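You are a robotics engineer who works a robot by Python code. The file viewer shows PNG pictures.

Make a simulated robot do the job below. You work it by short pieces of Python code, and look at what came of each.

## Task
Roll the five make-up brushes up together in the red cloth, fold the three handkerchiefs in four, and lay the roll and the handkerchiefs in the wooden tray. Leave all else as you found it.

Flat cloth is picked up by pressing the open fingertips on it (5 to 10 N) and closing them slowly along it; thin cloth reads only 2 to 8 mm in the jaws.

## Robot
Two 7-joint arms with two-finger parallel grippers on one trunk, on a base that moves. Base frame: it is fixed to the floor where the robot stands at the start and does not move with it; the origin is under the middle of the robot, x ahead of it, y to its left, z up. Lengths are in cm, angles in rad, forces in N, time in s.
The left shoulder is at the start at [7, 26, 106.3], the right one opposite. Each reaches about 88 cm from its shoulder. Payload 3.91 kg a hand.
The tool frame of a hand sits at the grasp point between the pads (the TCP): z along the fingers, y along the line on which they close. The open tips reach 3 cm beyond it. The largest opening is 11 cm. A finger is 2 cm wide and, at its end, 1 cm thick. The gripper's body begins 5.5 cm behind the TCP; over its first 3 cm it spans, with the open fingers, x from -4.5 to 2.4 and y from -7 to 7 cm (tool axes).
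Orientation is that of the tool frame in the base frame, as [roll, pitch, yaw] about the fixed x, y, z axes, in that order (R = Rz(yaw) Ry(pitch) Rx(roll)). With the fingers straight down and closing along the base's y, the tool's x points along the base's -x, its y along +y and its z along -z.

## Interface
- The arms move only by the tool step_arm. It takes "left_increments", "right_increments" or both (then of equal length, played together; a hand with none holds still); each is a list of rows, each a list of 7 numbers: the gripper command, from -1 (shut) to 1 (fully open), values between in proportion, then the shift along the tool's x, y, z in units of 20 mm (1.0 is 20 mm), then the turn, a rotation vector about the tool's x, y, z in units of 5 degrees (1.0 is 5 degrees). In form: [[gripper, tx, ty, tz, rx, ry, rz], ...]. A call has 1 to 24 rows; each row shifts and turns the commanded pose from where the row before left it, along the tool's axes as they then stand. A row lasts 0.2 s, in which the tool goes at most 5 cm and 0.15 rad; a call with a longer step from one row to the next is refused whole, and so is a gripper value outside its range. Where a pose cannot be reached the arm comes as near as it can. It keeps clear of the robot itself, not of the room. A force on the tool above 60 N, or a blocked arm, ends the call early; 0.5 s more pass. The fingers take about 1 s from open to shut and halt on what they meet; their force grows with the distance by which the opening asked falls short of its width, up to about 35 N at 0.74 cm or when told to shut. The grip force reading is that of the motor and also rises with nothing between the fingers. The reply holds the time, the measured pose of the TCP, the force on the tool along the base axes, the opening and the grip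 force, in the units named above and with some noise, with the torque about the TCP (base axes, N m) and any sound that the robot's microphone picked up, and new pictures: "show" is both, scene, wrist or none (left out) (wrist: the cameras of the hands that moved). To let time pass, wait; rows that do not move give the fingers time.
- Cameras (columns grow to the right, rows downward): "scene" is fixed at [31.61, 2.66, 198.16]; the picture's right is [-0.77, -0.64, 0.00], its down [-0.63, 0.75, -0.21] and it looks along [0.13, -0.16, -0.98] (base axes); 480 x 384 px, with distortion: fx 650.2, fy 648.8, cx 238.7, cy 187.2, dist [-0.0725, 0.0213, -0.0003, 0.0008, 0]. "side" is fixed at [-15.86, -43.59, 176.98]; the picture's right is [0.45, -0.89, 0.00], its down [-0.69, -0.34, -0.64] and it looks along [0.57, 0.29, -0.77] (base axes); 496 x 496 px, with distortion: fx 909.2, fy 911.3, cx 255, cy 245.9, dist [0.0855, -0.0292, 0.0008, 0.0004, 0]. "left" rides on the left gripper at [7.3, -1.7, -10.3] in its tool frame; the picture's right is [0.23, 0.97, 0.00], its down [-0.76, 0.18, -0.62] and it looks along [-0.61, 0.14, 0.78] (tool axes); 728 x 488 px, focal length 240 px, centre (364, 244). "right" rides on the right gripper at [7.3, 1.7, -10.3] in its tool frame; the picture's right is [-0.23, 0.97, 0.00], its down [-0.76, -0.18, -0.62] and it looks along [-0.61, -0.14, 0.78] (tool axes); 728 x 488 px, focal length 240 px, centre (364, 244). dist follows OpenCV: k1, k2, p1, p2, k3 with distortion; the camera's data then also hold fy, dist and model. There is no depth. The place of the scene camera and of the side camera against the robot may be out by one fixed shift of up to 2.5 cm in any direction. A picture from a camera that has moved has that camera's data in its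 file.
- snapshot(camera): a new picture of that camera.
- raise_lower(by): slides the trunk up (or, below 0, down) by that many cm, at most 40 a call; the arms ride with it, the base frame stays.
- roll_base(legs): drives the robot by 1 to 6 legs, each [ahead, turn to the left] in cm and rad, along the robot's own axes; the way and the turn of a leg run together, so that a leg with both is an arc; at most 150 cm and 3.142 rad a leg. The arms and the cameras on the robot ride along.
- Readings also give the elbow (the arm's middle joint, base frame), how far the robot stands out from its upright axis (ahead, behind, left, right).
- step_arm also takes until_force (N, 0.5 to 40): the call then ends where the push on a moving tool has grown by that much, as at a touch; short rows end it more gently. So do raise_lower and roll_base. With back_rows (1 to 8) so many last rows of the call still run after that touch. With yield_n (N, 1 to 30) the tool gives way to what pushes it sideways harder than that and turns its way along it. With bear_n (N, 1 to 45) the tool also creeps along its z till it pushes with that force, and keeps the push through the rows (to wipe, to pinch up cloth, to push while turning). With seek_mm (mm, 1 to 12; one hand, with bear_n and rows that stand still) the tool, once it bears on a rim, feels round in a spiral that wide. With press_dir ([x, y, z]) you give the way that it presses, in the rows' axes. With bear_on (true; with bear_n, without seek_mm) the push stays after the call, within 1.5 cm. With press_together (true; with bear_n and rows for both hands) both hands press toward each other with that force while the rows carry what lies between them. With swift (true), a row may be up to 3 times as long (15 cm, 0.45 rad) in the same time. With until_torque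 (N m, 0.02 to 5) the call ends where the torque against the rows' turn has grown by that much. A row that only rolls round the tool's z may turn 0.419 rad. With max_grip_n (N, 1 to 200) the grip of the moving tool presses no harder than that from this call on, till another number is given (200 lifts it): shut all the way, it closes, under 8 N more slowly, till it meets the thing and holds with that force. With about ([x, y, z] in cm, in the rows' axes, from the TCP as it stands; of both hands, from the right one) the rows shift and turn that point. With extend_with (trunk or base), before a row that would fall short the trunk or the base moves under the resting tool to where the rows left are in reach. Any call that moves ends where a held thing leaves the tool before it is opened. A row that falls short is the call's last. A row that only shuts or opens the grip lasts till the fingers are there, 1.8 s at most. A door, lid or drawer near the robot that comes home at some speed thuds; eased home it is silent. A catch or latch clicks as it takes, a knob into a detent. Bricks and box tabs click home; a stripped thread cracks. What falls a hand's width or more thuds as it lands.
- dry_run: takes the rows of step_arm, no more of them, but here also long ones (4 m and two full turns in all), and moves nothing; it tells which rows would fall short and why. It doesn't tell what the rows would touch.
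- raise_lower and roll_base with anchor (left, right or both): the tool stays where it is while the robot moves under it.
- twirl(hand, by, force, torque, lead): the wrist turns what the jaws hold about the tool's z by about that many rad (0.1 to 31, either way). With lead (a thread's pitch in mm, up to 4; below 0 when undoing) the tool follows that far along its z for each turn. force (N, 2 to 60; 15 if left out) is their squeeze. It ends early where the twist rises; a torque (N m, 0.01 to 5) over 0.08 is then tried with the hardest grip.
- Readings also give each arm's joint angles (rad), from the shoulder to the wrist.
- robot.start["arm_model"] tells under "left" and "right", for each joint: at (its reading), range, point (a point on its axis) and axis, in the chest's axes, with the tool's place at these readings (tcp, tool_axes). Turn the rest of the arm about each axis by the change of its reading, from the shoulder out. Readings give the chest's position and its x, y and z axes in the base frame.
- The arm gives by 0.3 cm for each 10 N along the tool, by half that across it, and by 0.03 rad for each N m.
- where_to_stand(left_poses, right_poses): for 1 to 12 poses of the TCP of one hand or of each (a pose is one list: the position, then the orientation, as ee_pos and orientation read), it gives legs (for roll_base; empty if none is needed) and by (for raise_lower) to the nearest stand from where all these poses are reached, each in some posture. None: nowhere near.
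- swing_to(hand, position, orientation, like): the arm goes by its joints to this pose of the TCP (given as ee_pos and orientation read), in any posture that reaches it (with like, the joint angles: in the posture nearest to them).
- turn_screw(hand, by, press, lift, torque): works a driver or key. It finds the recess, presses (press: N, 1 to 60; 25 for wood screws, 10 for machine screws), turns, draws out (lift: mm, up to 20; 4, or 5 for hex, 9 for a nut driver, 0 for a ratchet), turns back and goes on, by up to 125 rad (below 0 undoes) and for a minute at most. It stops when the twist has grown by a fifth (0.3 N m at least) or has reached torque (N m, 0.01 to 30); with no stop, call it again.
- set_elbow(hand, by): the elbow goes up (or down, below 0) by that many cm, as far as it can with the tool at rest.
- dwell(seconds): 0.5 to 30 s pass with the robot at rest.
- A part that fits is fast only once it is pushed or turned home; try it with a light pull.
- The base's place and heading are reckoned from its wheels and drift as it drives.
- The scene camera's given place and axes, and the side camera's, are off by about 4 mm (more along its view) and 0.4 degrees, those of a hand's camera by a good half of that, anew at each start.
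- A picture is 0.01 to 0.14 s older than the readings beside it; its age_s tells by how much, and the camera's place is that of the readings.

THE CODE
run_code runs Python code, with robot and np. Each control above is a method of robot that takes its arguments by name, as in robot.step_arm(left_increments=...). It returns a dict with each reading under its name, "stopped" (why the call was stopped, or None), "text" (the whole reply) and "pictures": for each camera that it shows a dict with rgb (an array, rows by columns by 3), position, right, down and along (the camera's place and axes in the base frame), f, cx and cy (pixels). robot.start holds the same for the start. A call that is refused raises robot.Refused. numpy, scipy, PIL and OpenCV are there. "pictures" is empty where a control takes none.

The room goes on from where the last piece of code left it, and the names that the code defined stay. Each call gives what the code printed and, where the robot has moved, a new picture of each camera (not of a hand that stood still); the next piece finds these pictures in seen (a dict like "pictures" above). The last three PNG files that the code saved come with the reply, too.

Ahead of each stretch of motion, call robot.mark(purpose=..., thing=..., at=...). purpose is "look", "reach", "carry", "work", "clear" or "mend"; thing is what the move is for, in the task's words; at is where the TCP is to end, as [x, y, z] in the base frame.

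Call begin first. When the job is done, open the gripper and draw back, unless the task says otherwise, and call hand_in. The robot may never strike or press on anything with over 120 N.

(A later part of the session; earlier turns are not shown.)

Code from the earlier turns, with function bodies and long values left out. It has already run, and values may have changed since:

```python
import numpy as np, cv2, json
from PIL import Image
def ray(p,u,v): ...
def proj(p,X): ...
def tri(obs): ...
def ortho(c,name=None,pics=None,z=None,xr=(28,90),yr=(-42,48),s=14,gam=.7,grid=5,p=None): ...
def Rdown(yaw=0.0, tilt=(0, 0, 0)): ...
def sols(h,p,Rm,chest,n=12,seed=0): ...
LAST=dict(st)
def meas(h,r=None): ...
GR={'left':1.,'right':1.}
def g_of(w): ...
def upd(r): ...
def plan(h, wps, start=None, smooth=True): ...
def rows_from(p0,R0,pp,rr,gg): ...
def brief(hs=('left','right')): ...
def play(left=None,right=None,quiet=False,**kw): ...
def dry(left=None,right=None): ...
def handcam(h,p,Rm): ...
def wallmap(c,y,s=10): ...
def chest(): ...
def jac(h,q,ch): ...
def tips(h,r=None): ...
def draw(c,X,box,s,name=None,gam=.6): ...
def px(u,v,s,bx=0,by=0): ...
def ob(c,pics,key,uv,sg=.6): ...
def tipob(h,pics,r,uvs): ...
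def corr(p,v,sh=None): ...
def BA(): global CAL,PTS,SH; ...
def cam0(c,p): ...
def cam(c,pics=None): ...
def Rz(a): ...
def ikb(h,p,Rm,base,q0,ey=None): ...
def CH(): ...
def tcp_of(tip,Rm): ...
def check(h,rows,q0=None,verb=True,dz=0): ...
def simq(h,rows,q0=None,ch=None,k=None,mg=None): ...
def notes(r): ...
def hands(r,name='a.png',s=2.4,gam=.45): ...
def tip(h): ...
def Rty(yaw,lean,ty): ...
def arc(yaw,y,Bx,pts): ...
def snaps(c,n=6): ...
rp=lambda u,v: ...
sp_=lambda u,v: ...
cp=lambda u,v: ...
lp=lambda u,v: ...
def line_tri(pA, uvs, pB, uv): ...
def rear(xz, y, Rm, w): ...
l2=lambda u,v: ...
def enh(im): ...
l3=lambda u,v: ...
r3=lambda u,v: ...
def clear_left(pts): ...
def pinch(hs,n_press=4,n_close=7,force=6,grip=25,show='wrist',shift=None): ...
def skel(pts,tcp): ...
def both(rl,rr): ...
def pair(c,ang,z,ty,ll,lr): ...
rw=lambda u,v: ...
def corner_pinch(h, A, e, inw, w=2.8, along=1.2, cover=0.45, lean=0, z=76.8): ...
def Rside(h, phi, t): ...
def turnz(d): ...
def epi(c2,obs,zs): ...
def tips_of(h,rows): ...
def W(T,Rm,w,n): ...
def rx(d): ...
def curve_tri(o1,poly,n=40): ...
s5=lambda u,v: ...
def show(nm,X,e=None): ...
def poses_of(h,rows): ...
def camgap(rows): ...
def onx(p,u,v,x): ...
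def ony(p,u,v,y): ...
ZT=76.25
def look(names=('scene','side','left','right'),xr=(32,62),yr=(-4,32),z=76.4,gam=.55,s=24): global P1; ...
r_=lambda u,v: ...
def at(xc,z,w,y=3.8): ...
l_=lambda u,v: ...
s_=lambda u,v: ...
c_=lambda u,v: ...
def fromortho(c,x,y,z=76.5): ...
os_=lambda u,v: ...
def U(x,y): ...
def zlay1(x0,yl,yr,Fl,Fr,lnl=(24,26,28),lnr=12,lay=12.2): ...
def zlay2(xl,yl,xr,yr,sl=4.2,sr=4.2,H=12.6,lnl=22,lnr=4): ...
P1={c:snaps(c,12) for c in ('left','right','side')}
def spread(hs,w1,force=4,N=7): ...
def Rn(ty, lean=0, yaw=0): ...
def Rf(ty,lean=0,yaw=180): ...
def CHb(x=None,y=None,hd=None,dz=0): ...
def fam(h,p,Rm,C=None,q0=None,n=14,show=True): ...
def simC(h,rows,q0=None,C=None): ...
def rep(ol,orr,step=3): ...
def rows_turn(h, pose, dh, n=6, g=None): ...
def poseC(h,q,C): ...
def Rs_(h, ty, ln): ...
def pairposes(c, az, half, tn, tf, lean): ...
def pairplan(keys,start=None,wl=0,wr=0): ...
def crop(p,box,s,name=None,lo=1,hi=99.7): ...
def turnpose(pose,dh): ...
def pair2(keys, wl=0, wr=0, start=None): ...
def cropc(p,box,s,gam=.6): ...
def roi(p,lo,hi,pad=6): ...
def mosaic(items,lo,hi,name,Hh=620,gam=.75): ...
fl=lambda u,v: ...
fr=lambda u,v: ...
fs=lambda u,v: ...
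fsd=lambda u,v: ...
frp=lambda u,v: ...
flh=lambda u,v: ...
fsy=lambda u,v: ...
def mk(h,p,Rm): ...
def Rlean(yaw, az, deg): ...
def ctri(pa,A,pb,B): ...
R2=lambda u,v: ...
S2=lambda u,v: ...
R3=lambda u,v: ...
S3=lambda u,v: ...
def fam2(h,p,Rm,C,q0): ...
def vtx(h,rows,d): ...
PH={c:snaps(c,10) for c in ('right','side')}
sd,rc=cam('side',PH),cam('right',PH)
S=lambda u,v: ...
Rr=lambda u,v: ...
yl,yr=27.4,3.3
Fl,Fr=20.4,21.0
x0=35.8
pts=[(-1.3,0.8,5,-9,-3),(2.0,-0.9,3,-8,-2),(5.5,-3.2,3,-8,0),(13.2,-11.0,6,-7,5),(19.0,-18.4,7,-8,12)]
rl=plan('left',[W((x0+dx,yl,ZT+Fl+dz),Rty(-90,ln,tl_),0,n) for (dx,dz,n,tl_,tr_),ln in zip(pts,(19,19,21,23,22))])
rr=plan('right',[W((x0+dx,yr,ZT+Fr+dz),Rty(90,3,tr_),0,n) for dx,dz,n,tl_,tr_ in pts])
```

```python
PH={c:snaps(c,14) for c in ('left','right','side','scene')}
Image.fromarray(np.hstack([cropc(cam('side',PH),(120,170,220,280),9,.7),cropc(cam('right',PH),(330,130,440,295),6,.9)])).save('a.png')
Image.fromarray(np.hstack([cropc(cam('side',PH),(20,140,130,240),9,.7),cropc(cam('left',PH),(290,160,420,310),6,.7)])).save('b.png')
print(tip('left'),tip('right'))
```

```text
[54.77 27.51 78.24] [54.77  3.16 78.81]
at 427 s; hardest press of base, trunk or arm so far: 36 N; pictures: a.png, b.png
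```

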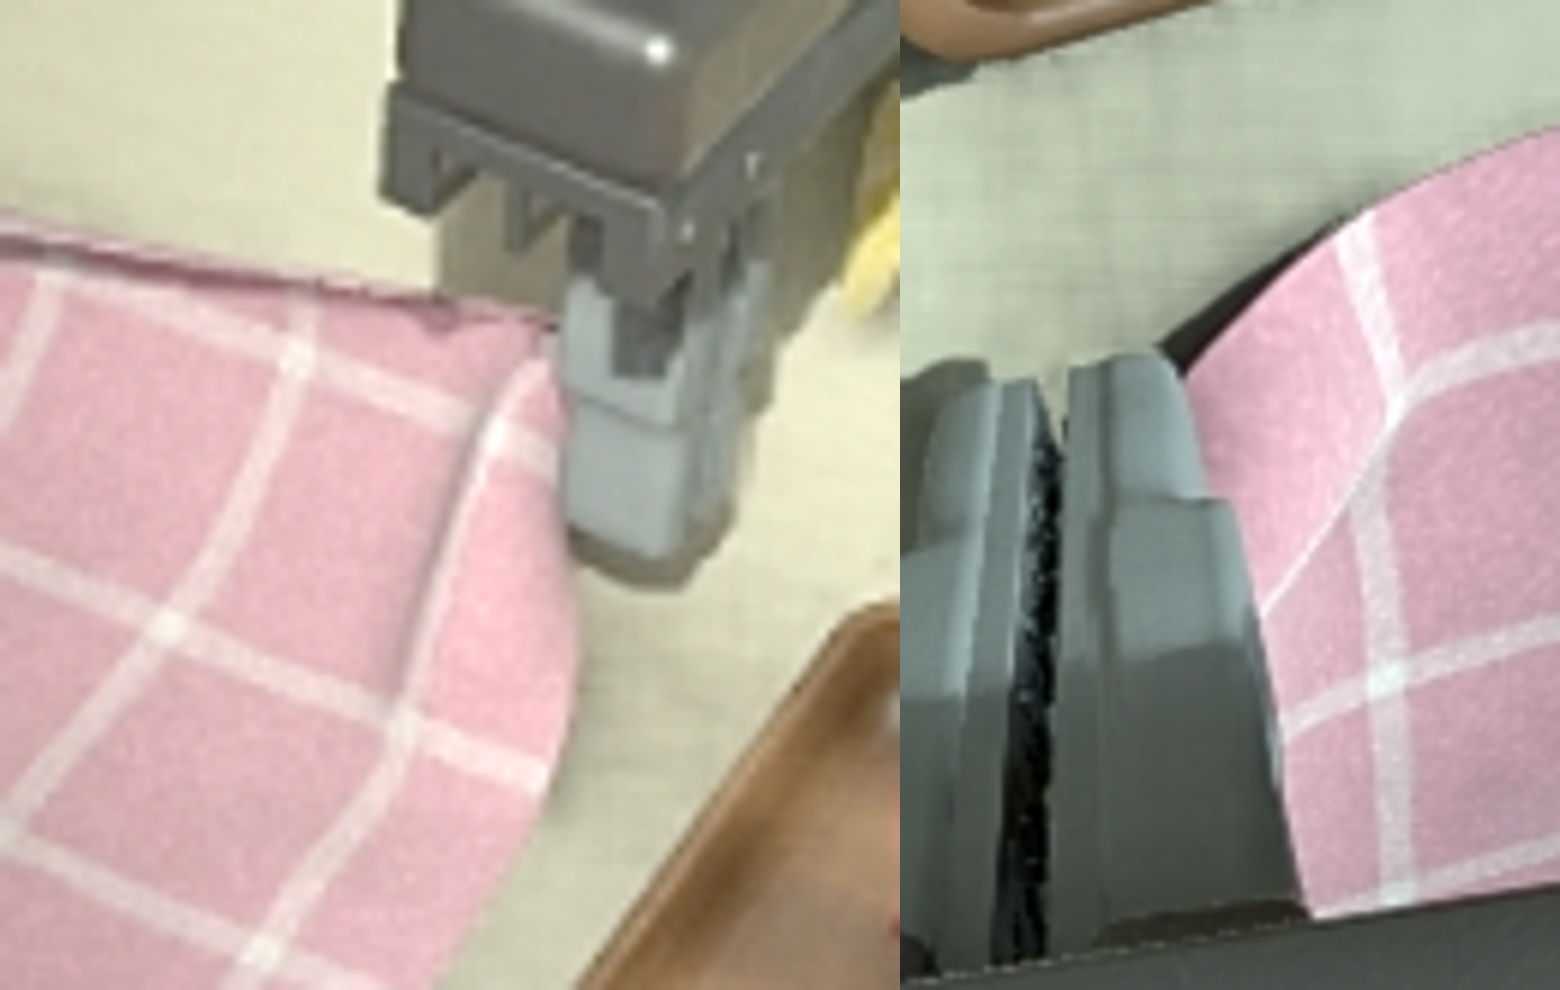

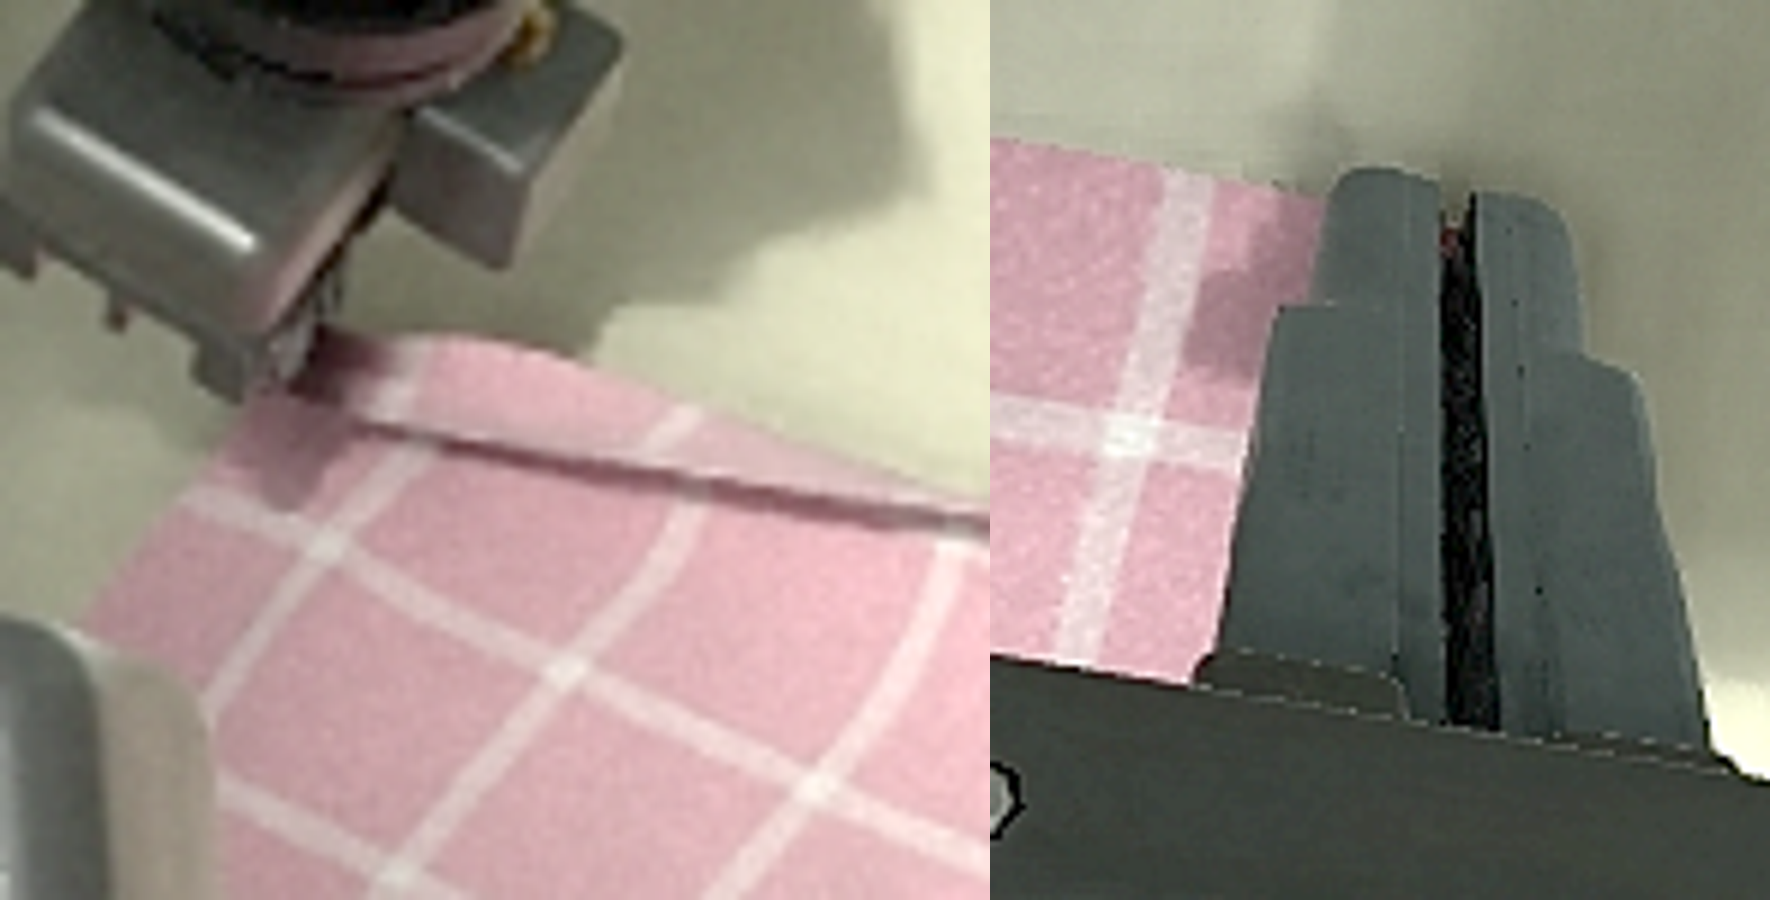

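```python
print(tip('left'),tip('right'),GR)
```

```text
[54.77 27.51 78.24] [54.77  3.16 78.81] {'left': -1.0, 'right': -1.0}
at 427 s; hardest press of base, trunk or arm so far: 36 N; pictures: none, as the robot has not moved
```

```python
look(xr=(30,60),yr=(-2,32))
Image.fromarray(np.hstack([crop(cam('side',P1),(0,0,496,496),2) if False else np.array(Image.fromarray(P1['side']['rgb'].astype(np.uint8)).resize((992,992),Image.LANCZOS))])).save('g1.png')
print(LAST['text'])
```

```text
clock: 427.1
left_ee_pos: [54.38, 26.38, 80.99]
left_orientation: [2.99, -0.382, 1.628]
left_force: [0.5, 0.1, 0.0]
left_wrist_torque: [-0.08, 0.07, 0.01]
left_width: 0.2
left_finger_force: 32.6
left_joint angles: [1.993, -0.227, -2.265, 1.124, -1.21, 0.333, 0.78]
left_elbow: [28.6, 22.7, 111.9]
right_ee_pos: [55.4, 3.02, 81.74]
right_orientation: [2.93, 0.047, -1.581]
right_force: [-0.2, 0.3, -0.6]
right_wrist_torque: [0.01, -0.05, 0.0]
right_width: 0.17
right_finger_force: 35.4
right_joint angles: [2.047, 0.351, -2.108, 1.634, -1.066, 0.614, 1.857]
right_elbow: [55.0, -21.8, 114.1]
left joints allow a turn about the tool's z of: [4.014, -2.269]
right joints allow a turn about the tool's z of: [1.222, -5.061]
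trunk travel left (down, up): [-49.8, 44.2]
robot x, y, heading: [1.4, -11.8, 0.551]
stands out: [69.0, 28.0, 33.0, 44.0]
chest position: [1.71, -11.7, 98.82]
chest axes: [[0.8521, 0.5234, -0.0003], [-0.5234, 0.8521, 0.0], [0.0003, 0.0002, 1.0]]
hardest press of base, trunk or arm so far: 36 N
stops so far: 1
at 427 s; hardest press of base, trunk or arm so far: 36 N; pictures: g2.png, g3.png, g1.png
```

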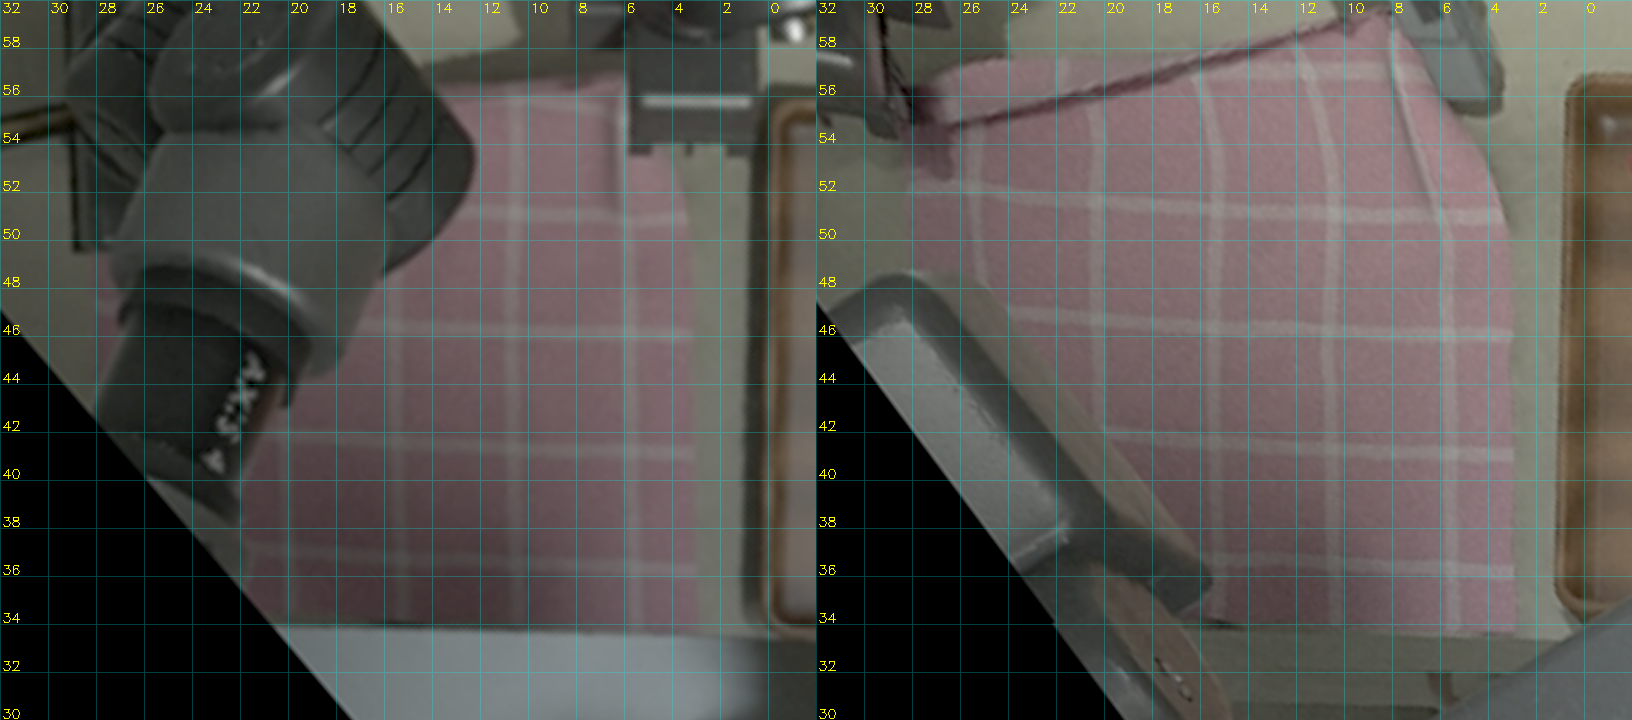

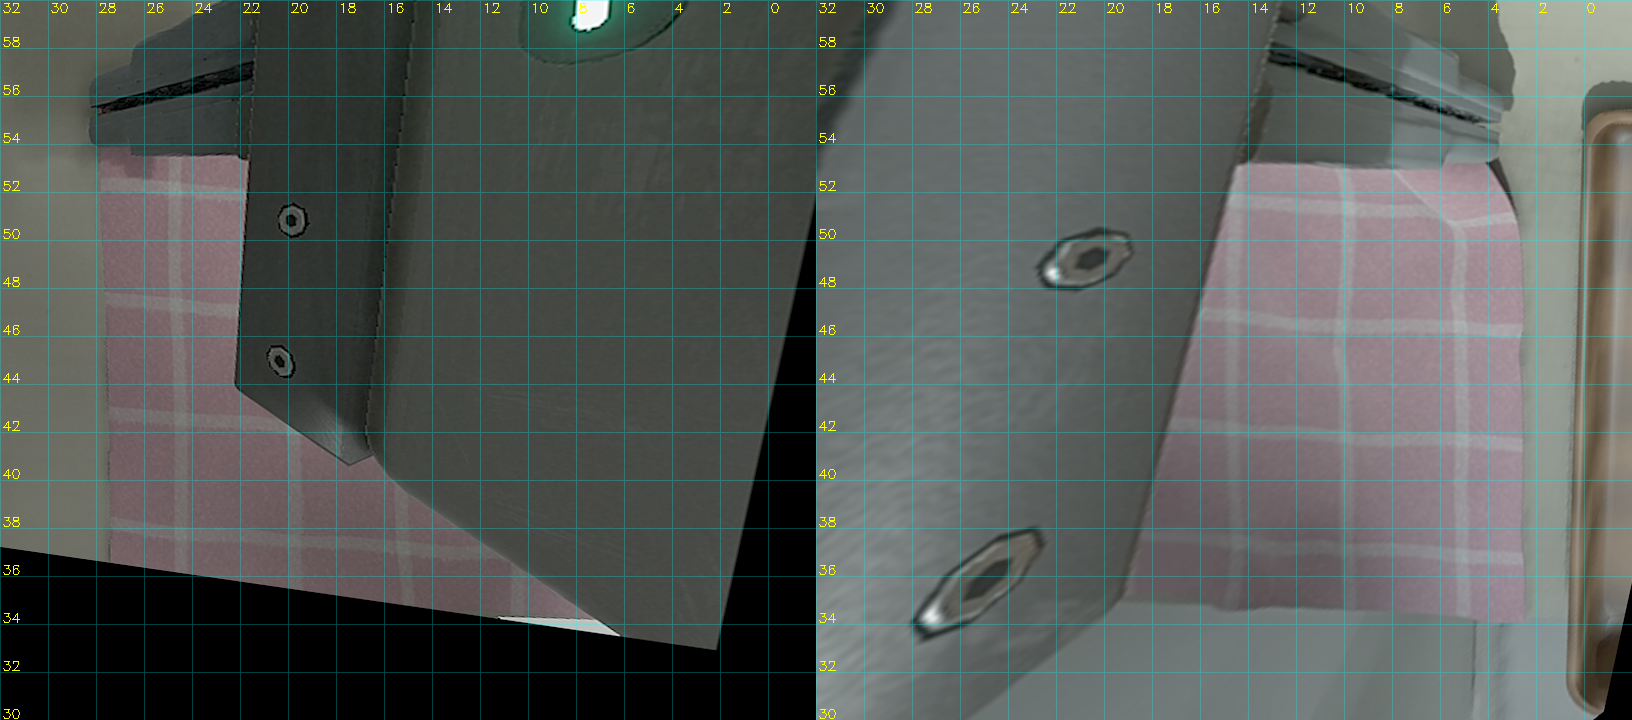

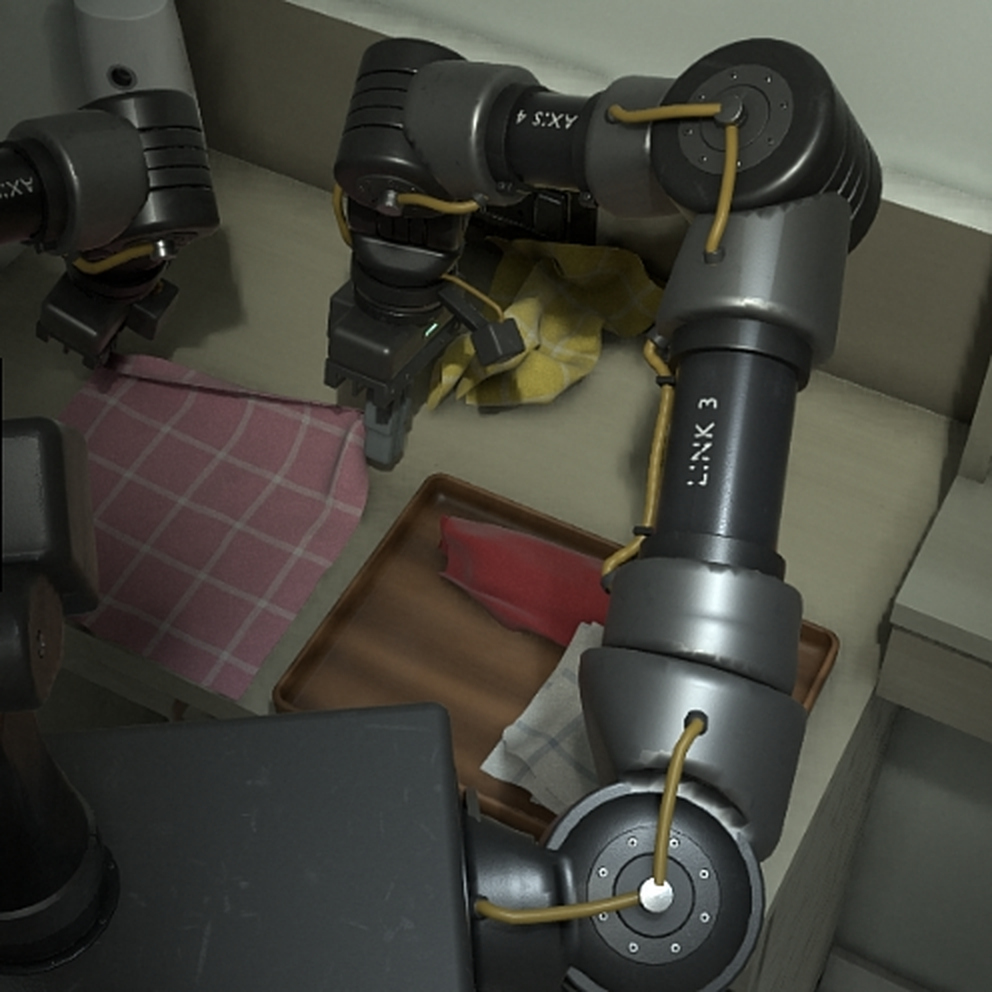

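```python
rl=plan('left',[W((56.1,27.45,78.24),Rty(-90,23,-9),0,5)])
rr=plan('right',[W((57.4,3.2,78.7),Rty(90,5,6),0,5)])
print(both(rl,rr),camgap(rl))
```

```text
left: end elbow [ 29.29  21.97 110.5 ] q [ 1.95 -0.25 -2.23  1.03 -1.26  0.3   0.72] err 0.00 elbow ymax/xmax 22.7/29.3 gaps wall/dryer [12.23  7.81]
right: end elbow [ 55.03 -22.62 114.47] q [ 2.06  0.37 -2.12  1.65 -1.05  0.51  1.85] err 0.00 elbow ymax/xmax -22.0/55.0
arm-arm min 15.9 end 15.9
dry: every row is in reach
left camera: gap to dryer 1.8, ymax 29.2, zmin 92.9
True None
at 427 s; hardest press of base, trunk or arm so far: 36 N; pictures: scene, side
```

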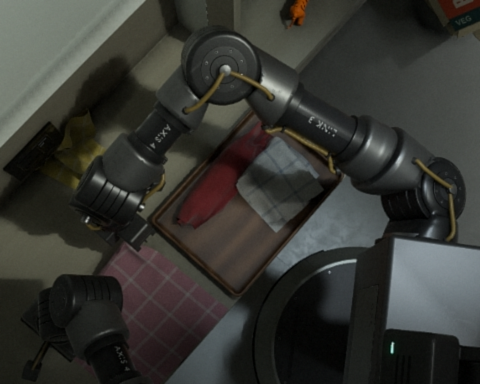

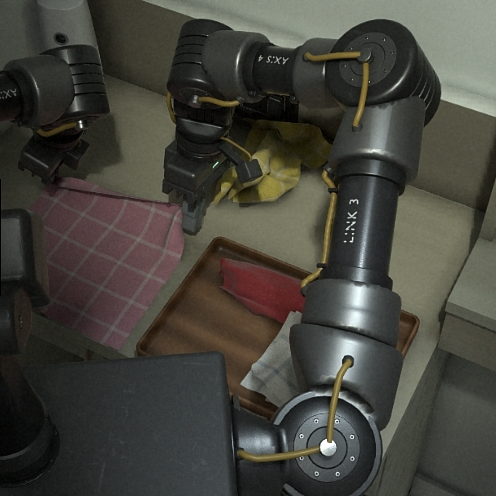

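```python
robot.mark(purpose='work',thing='pink handkerchief',at=[57.4,3.1,81.6])
r=play(rl,rr,show='none')
look(xr=(30,62),yr=(-2,32))
```

```text
left pos [55.65 26.29 81.03] F [ 0.6 -0.2  0.6] w 0.2 gf 32.6 elb [ 29.1  21.6 111.2] q [ 1.98 -0.26 -2.29  1.05 -1.2   0.34  0.76]
right pos [57.72  2.92 81.73] F [ 0.1  0.6 -0.3] w 0.17 gf 35.4 elb [ 54.9 -22.6 114.8] q [ 2.07  0.36 -2.14  1.66 -1.03  0.51  1.86]
at 429 s; hardest press of base, trunk or arm so far: 36 N; pictures: scene, right, left, side, g1.png, g2.png, g3.png
```

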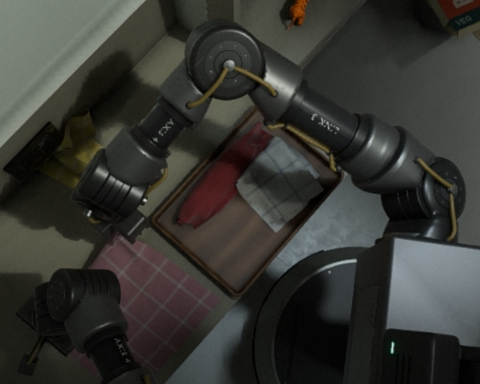

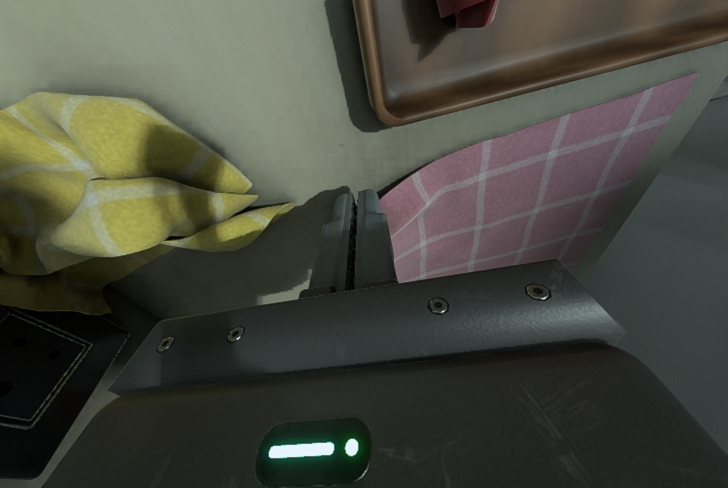

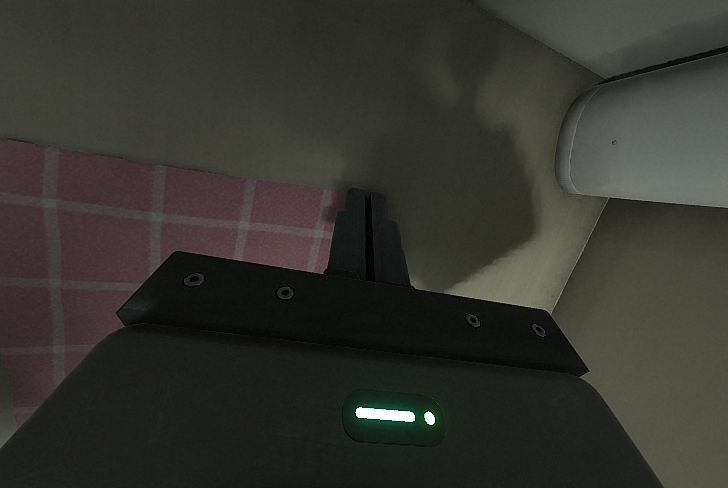

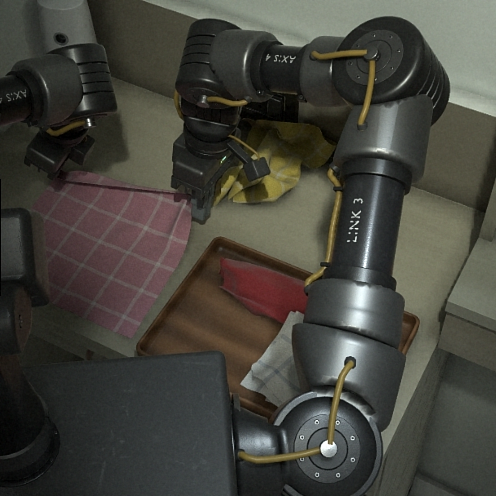

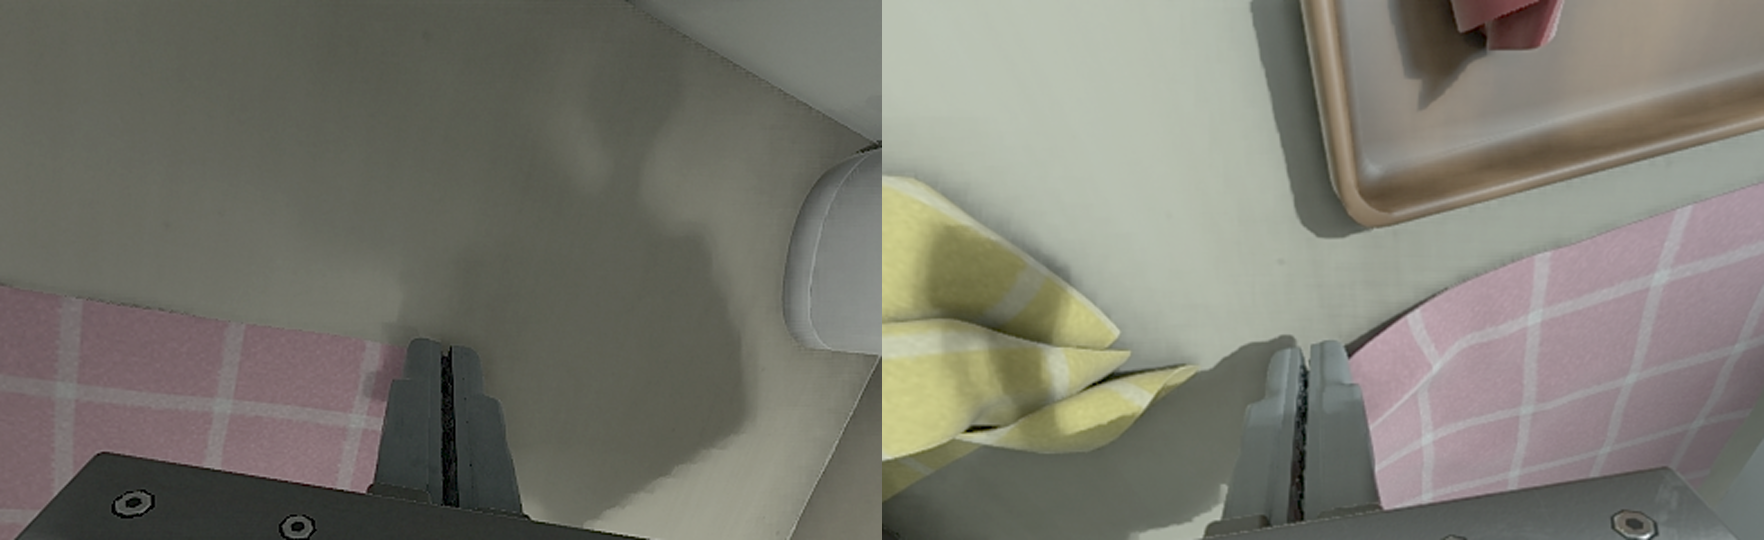

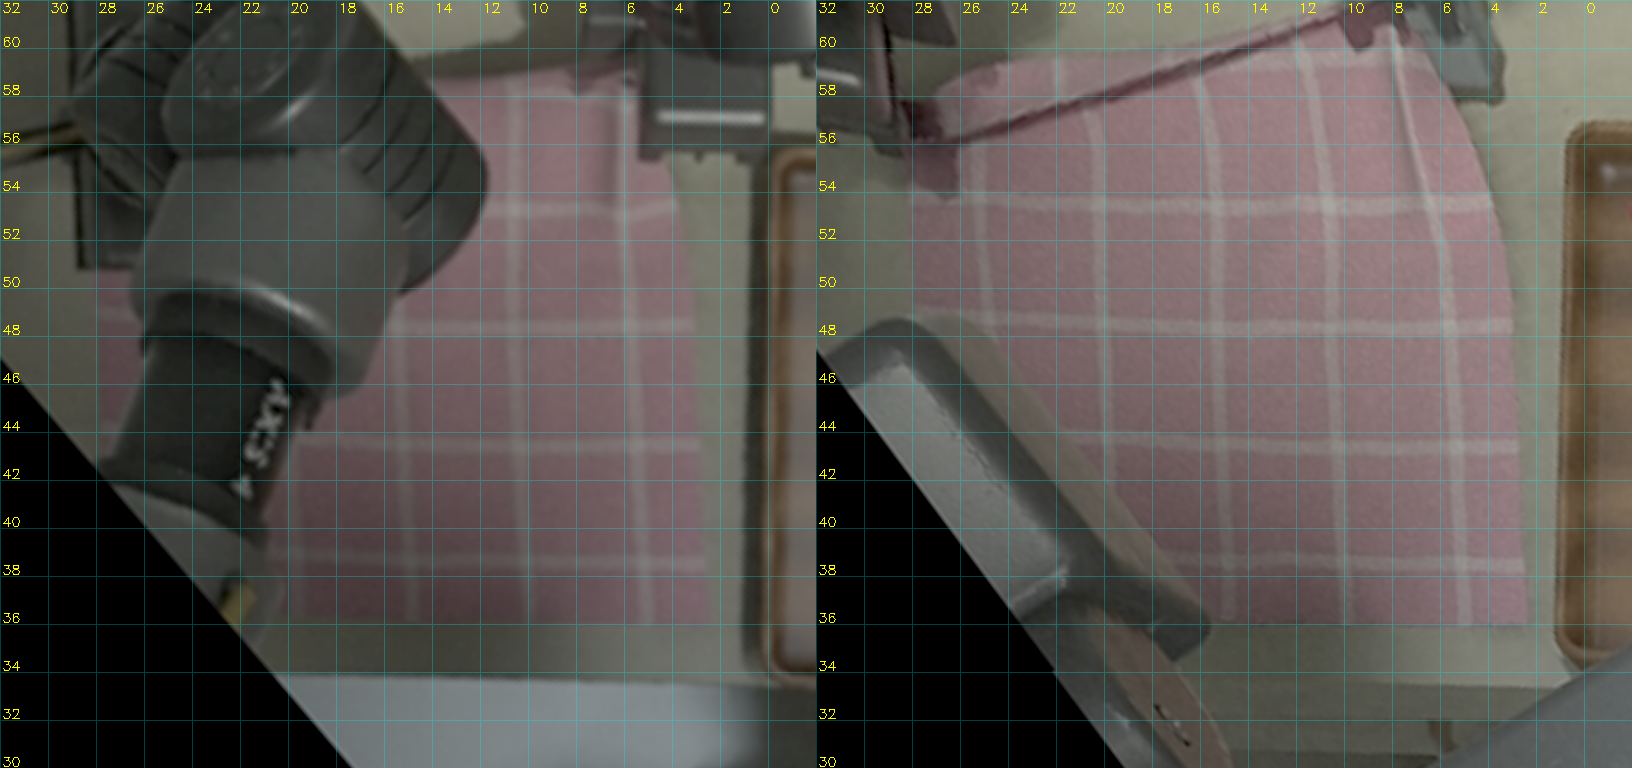

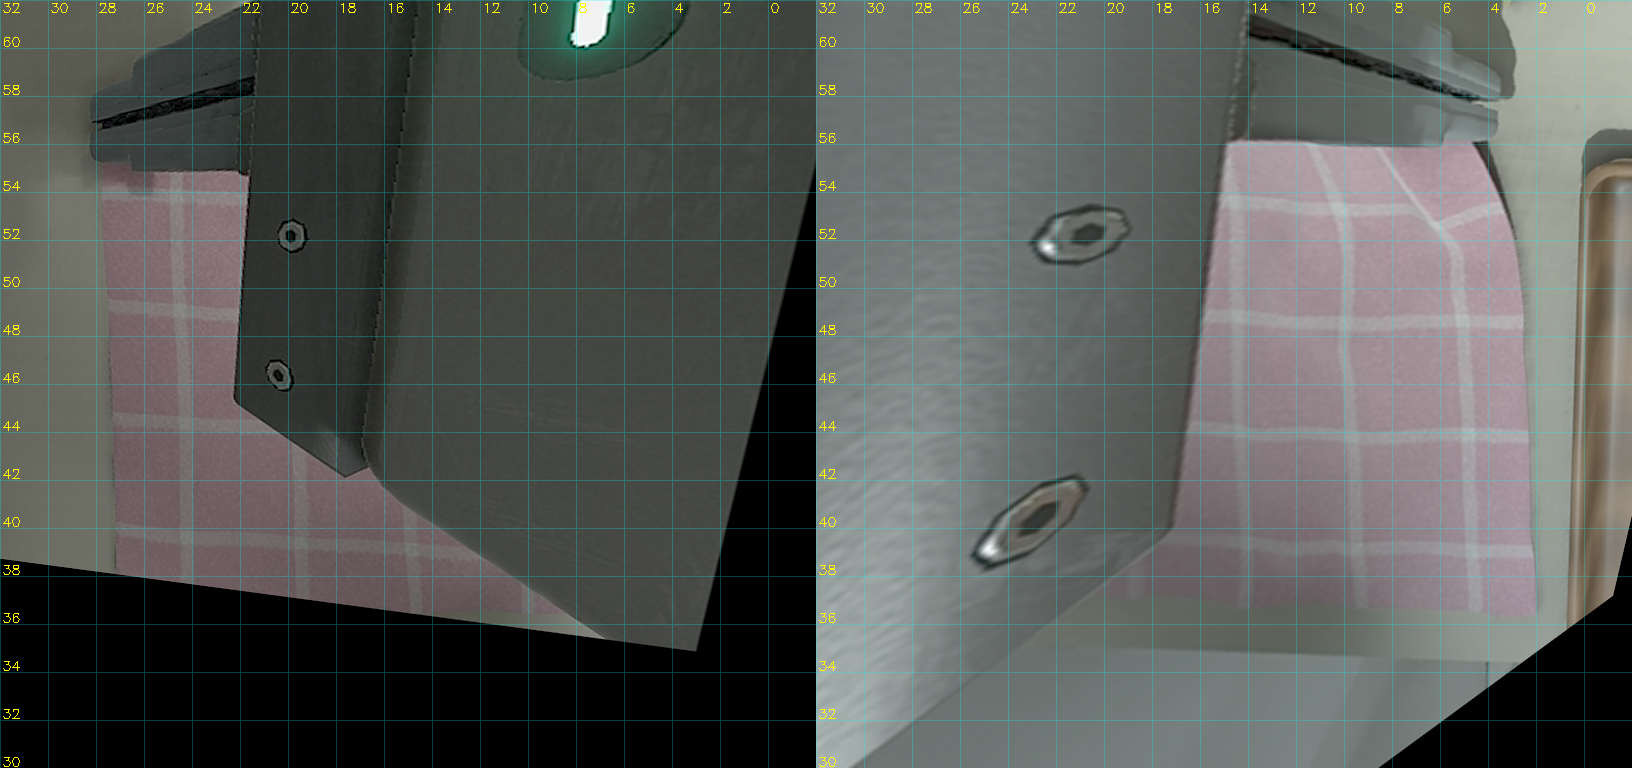

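```python
def arcplan(lnl=6):
    rl=plan('left',[W((54.2,27.3,81.2),Rty(-90,23,-10),0,4),W((49.3,27.1,83.3),Rty(-90,22,-10),0,4),W((44.3,26.8,81.5),Rty(-90,15,-6),0,4),W((41.7,26.5,77.1),Rty(-90,lnl,0),0,6)])
    rr=plan('right',[W((54.9,3.3,82.3),Rty(90,6,0),0,4),W((48.7,3.2,84.8),Rty(90,6,-8),0,4),W((42.5,3.05,82.4),Rty(90,6,-15),0,4),W((39.5,2.9,77.3),Rty(90,5,-20),0,6)])
    return rl,rr
rl,rr=arcplan();print(both(rl,rr),camgap(rl))
rep(check('left',rl,verb=False),check('right',rr,verb=False),2)
```

```text
left: end elbow [ 21.83  34.2  115.2 ] q [ 2.06  0.14 -2.12  1.68 -1.14  0.37  0.94] err 0.00 elbow ymax/xmax 34.2/29.0 gaps wall/dryer [0.7  5.63]
right: end elbow [ 44.65  -9.16 120.18] q [ 2.2  -0.07 -1.97  2.35 -1.14  0.    2.87] err 0.00 elbow ymax/xmax -9.2/54.7
arm-arm min 14.6 end 23.3
dry: every row is in reach
left camera: gap to dryer 2.0, ymax 32.4, zmin 91.1
True None
0 [ 1.98 -0.25 -2.26  1.06 -1.23  0.32  0.75] [ 29.  22. 111.] 0.0 | [ 2.08  0.37 -2.14  1.68 -1.03  0.48  1.88] [ 55. -23. 115.] 0.0 15.9
2 [ 2.01 -0.21 -2.2   1.14 -1.26  0.29  0.77] [ 28.  23. 113.] 0.0 | [ 2.14  0.37 -2.1   1.77 -1.05  0.45  1.95] [ 54. -23. 117.] 0.0 15.5
4 [ 2.06 -0.16 -2.17  1.25 -1.27  0.28  0.83] [ 27.  24. 115.] 0.0 | [ 2.19  0.36 -2.06  1.87 -1.07  0.4   2.05] [ 53. -23. 119.] 0.0 15.0
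6 [ 2.12 -0.1  -2.14  1.41 -1.26  0.27  0.91] [ 25.  26. 117.] 0.0 | [ 2.24  0.32 -2.01  2.   -1.09  0.34  2.2 ] [ 51. -23. 121.] 0.0 14.6
8 [ 2.15 -0.04 -2.13  1.54 -1.24  0.27  0.96] [ 24.  28. 118.] 0.0 | [ 2.27  0.26 -1.97  2.12 -1.1   0.28  2.37] [ 50. -21. 122.] 0.0 15.3
10 [ 2.16  0.03 -2.12  1.65 -1.21  0.29  0.99] [ 22.  30. 118.] 0.0 | [ 2.27  0.17 -1.93  2.24 -1.11  0.2   2.56] [ 48. -18. 122.] 0.0 17.2
12 [ 2.14  0.08 -2.11  1.69 -1.19  0.31  0.99] [ 22.  32. 118.] 0.0 | [ 2.26  0.09 -1.93  2.3  -1.12  0.13  2.68] [ 47. -15. 122.] 0.0 19.2
14 [ 2.1   0.11 -2.11  1.71 -1.17  0.32  0.98] [ 22.  33. 117.] 0.0 | [ 2.23  0.01 -1.94  2.33 -1.13  0.06  2.78] [ 46. -12. 121.] 0.0 21.1
16 [ 2.07  0.13 -2.12  1.7  -1.15  0.34  0.96] [ 22.  34. 116.] 0.0 | [ 2.21 -0.05 -1.96  2.35 -1.14  0.01  2.85] [ 45. -10. 120.] 0.0 22.6
17 [ 2.06  0.14 -2.12  1.68 -1.14  0.37  0.94] [ 22.  34. 115.] 0.0 | [ 2.2  -0.07 -1.97  2.35 -1.14  0.    2.87] [ 45.  -9. 120.] 0.0 23.3
at 429 s; hardest press of base, trunk or arm so far: 36 N; pictures: scene, side
```

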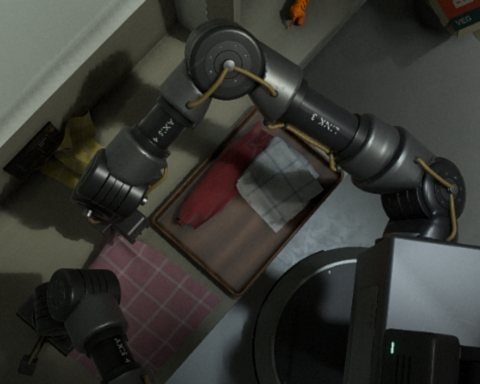

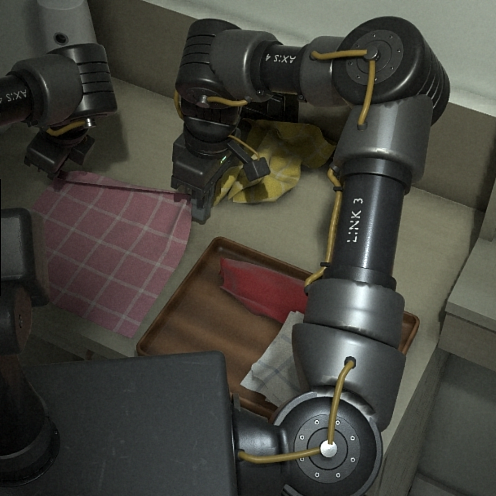

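```python
robot.mark(purpose='work',thing='pink handkerchief',at=[38.7,2.7,80.2])
r=play(rl[:14],rr[:14],show='none')
print(tip('left'),tip('right'))
look(xr=(32,56),yr=(-2,32))
```

```text
left pos [42.86 26.   82.73] F [0.7 0.8 0.2] w 0.2 gf 32.9 elb [ 22.   32.6 116.6] q [ 2.1   0.1  -2.07  1.7  -1.22  0.3   0.98]
right pos [40.09  2.65 83.24] F [-0.4  0.   0.5] w 0.17 gf 34.7 elb [ 46.6 -13.7 121.8] q [ 2.25  0.05 -1.94  2.32 -1.12  0.1   2.73]
[43.06 26.63 79.8 ] [40.94  2.95 80.38]
at 432 s; hardest press of base, trunk or arm so far: 36 N; pictures: scene, right, left, side, g1.png, g2.png, g3.png
```

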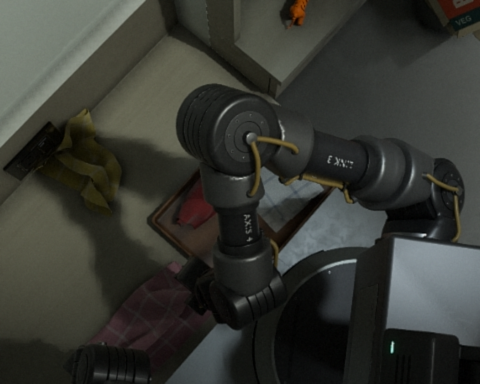

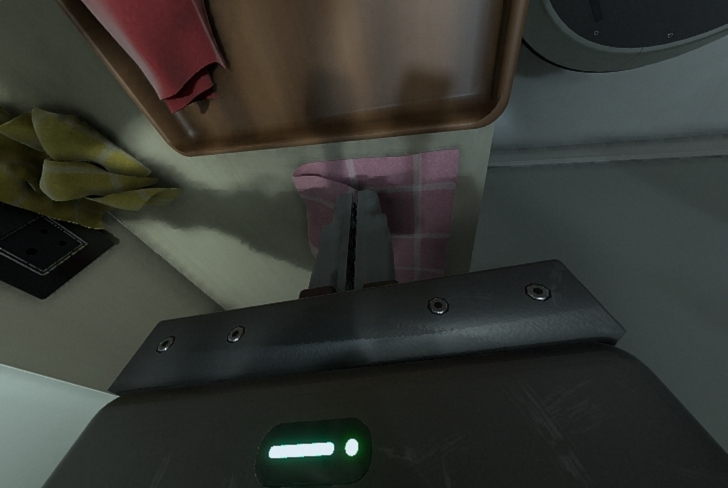

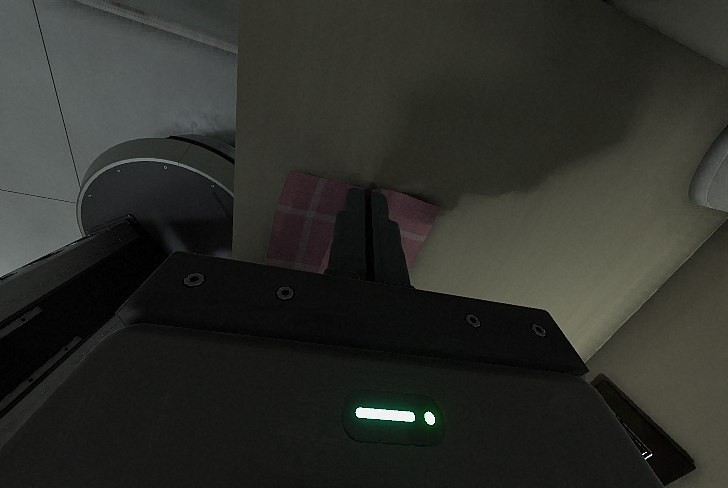

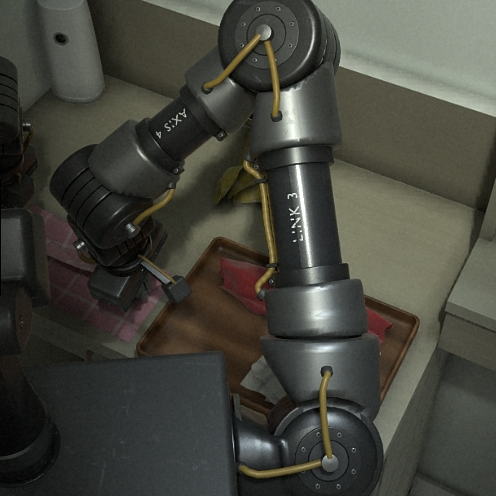

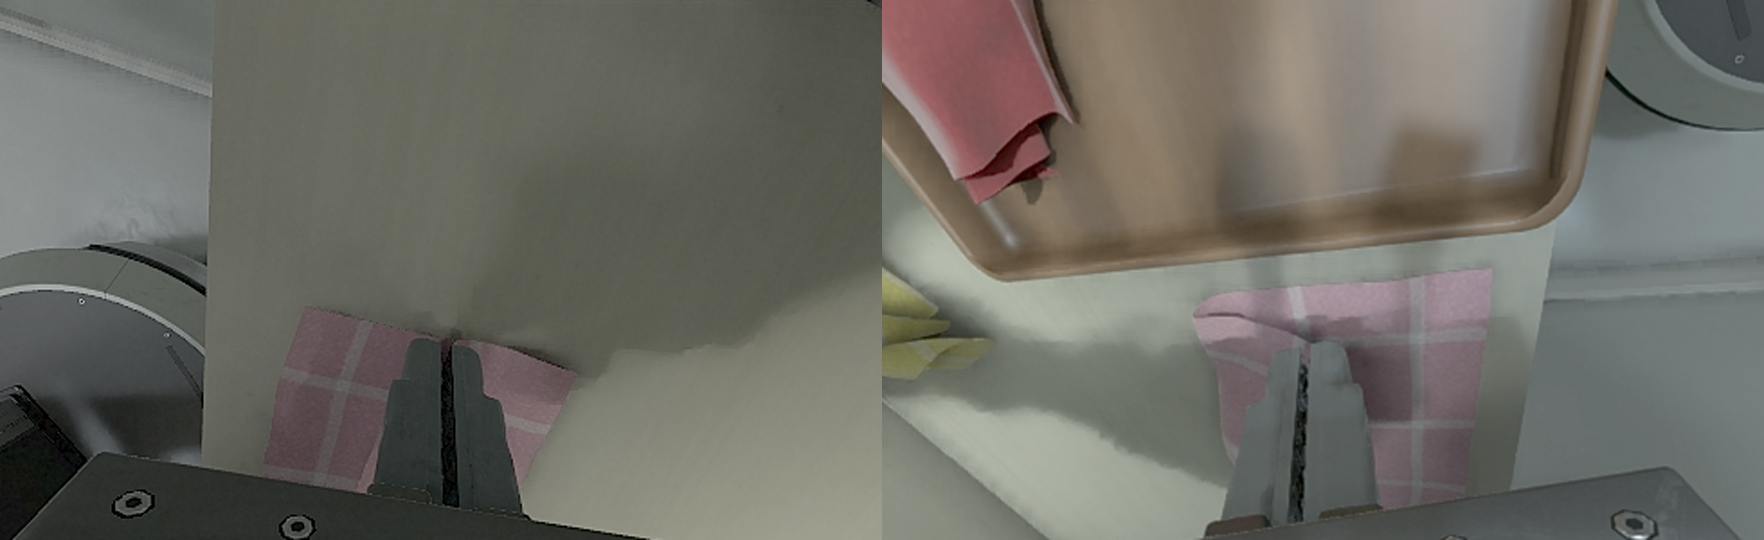

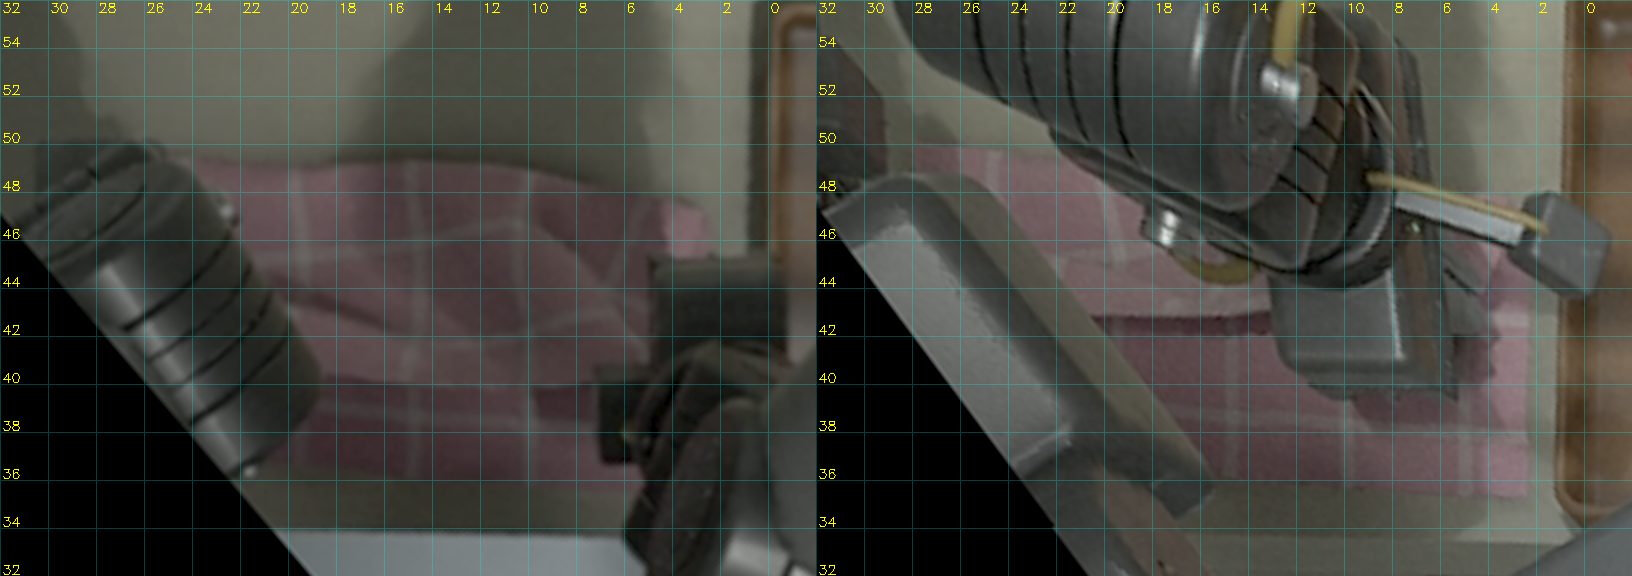

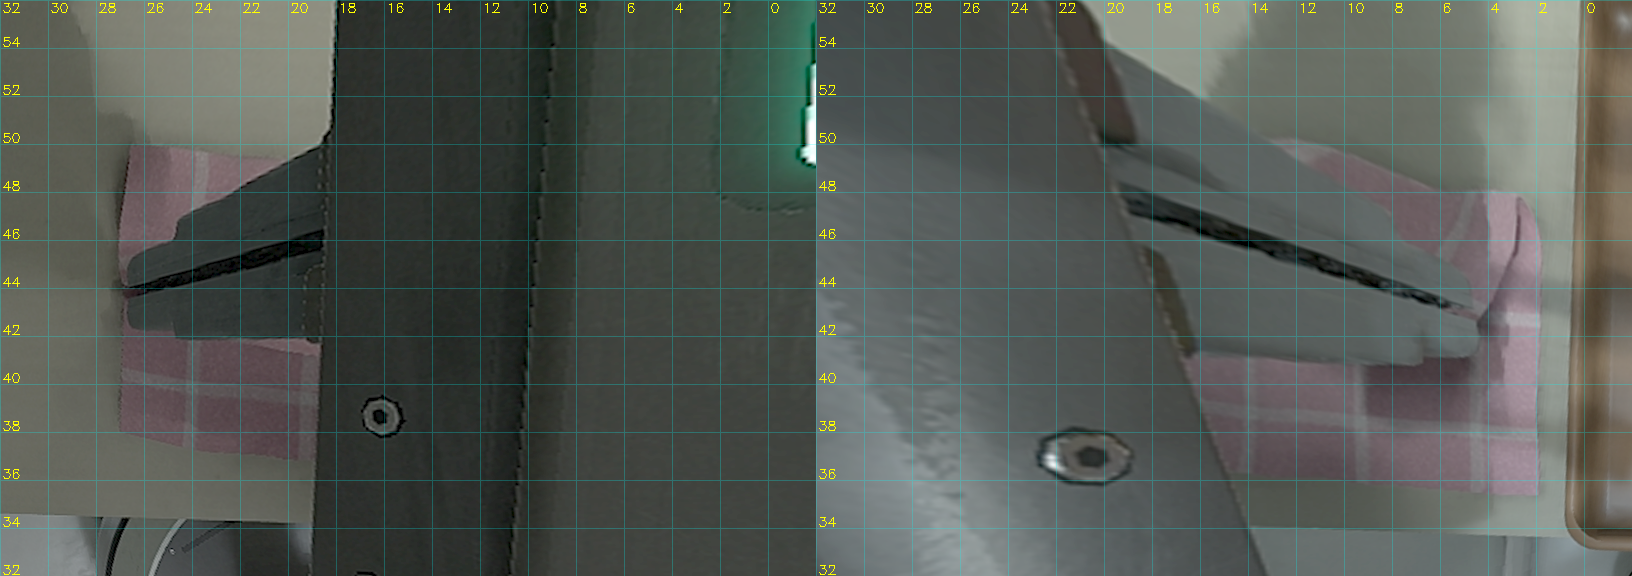

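```python
P2={c:snaps(c,12) for c in('scene','side','right','left')}
a=ortho('scene',None,P2,z=77,xr=(33,53),yr=(-1,27),s=40,grid=2,gam=.45)
Image.fromarray(a).save('g1.png')
Image.fromarray(np.hstack([cropc(cam('right',P2),(270,130,480,290),5,.6)])).save('g2.png')
Image.fromarray(np.hstack([cropc(cam('side',P2),(20,190,170,350),6,.55)])).save('g3.png')
```

```text
at 432 s; hardest press of base, trunk or arm so far: 36 N; pictures: g1.png, g2.png, g3.png
```

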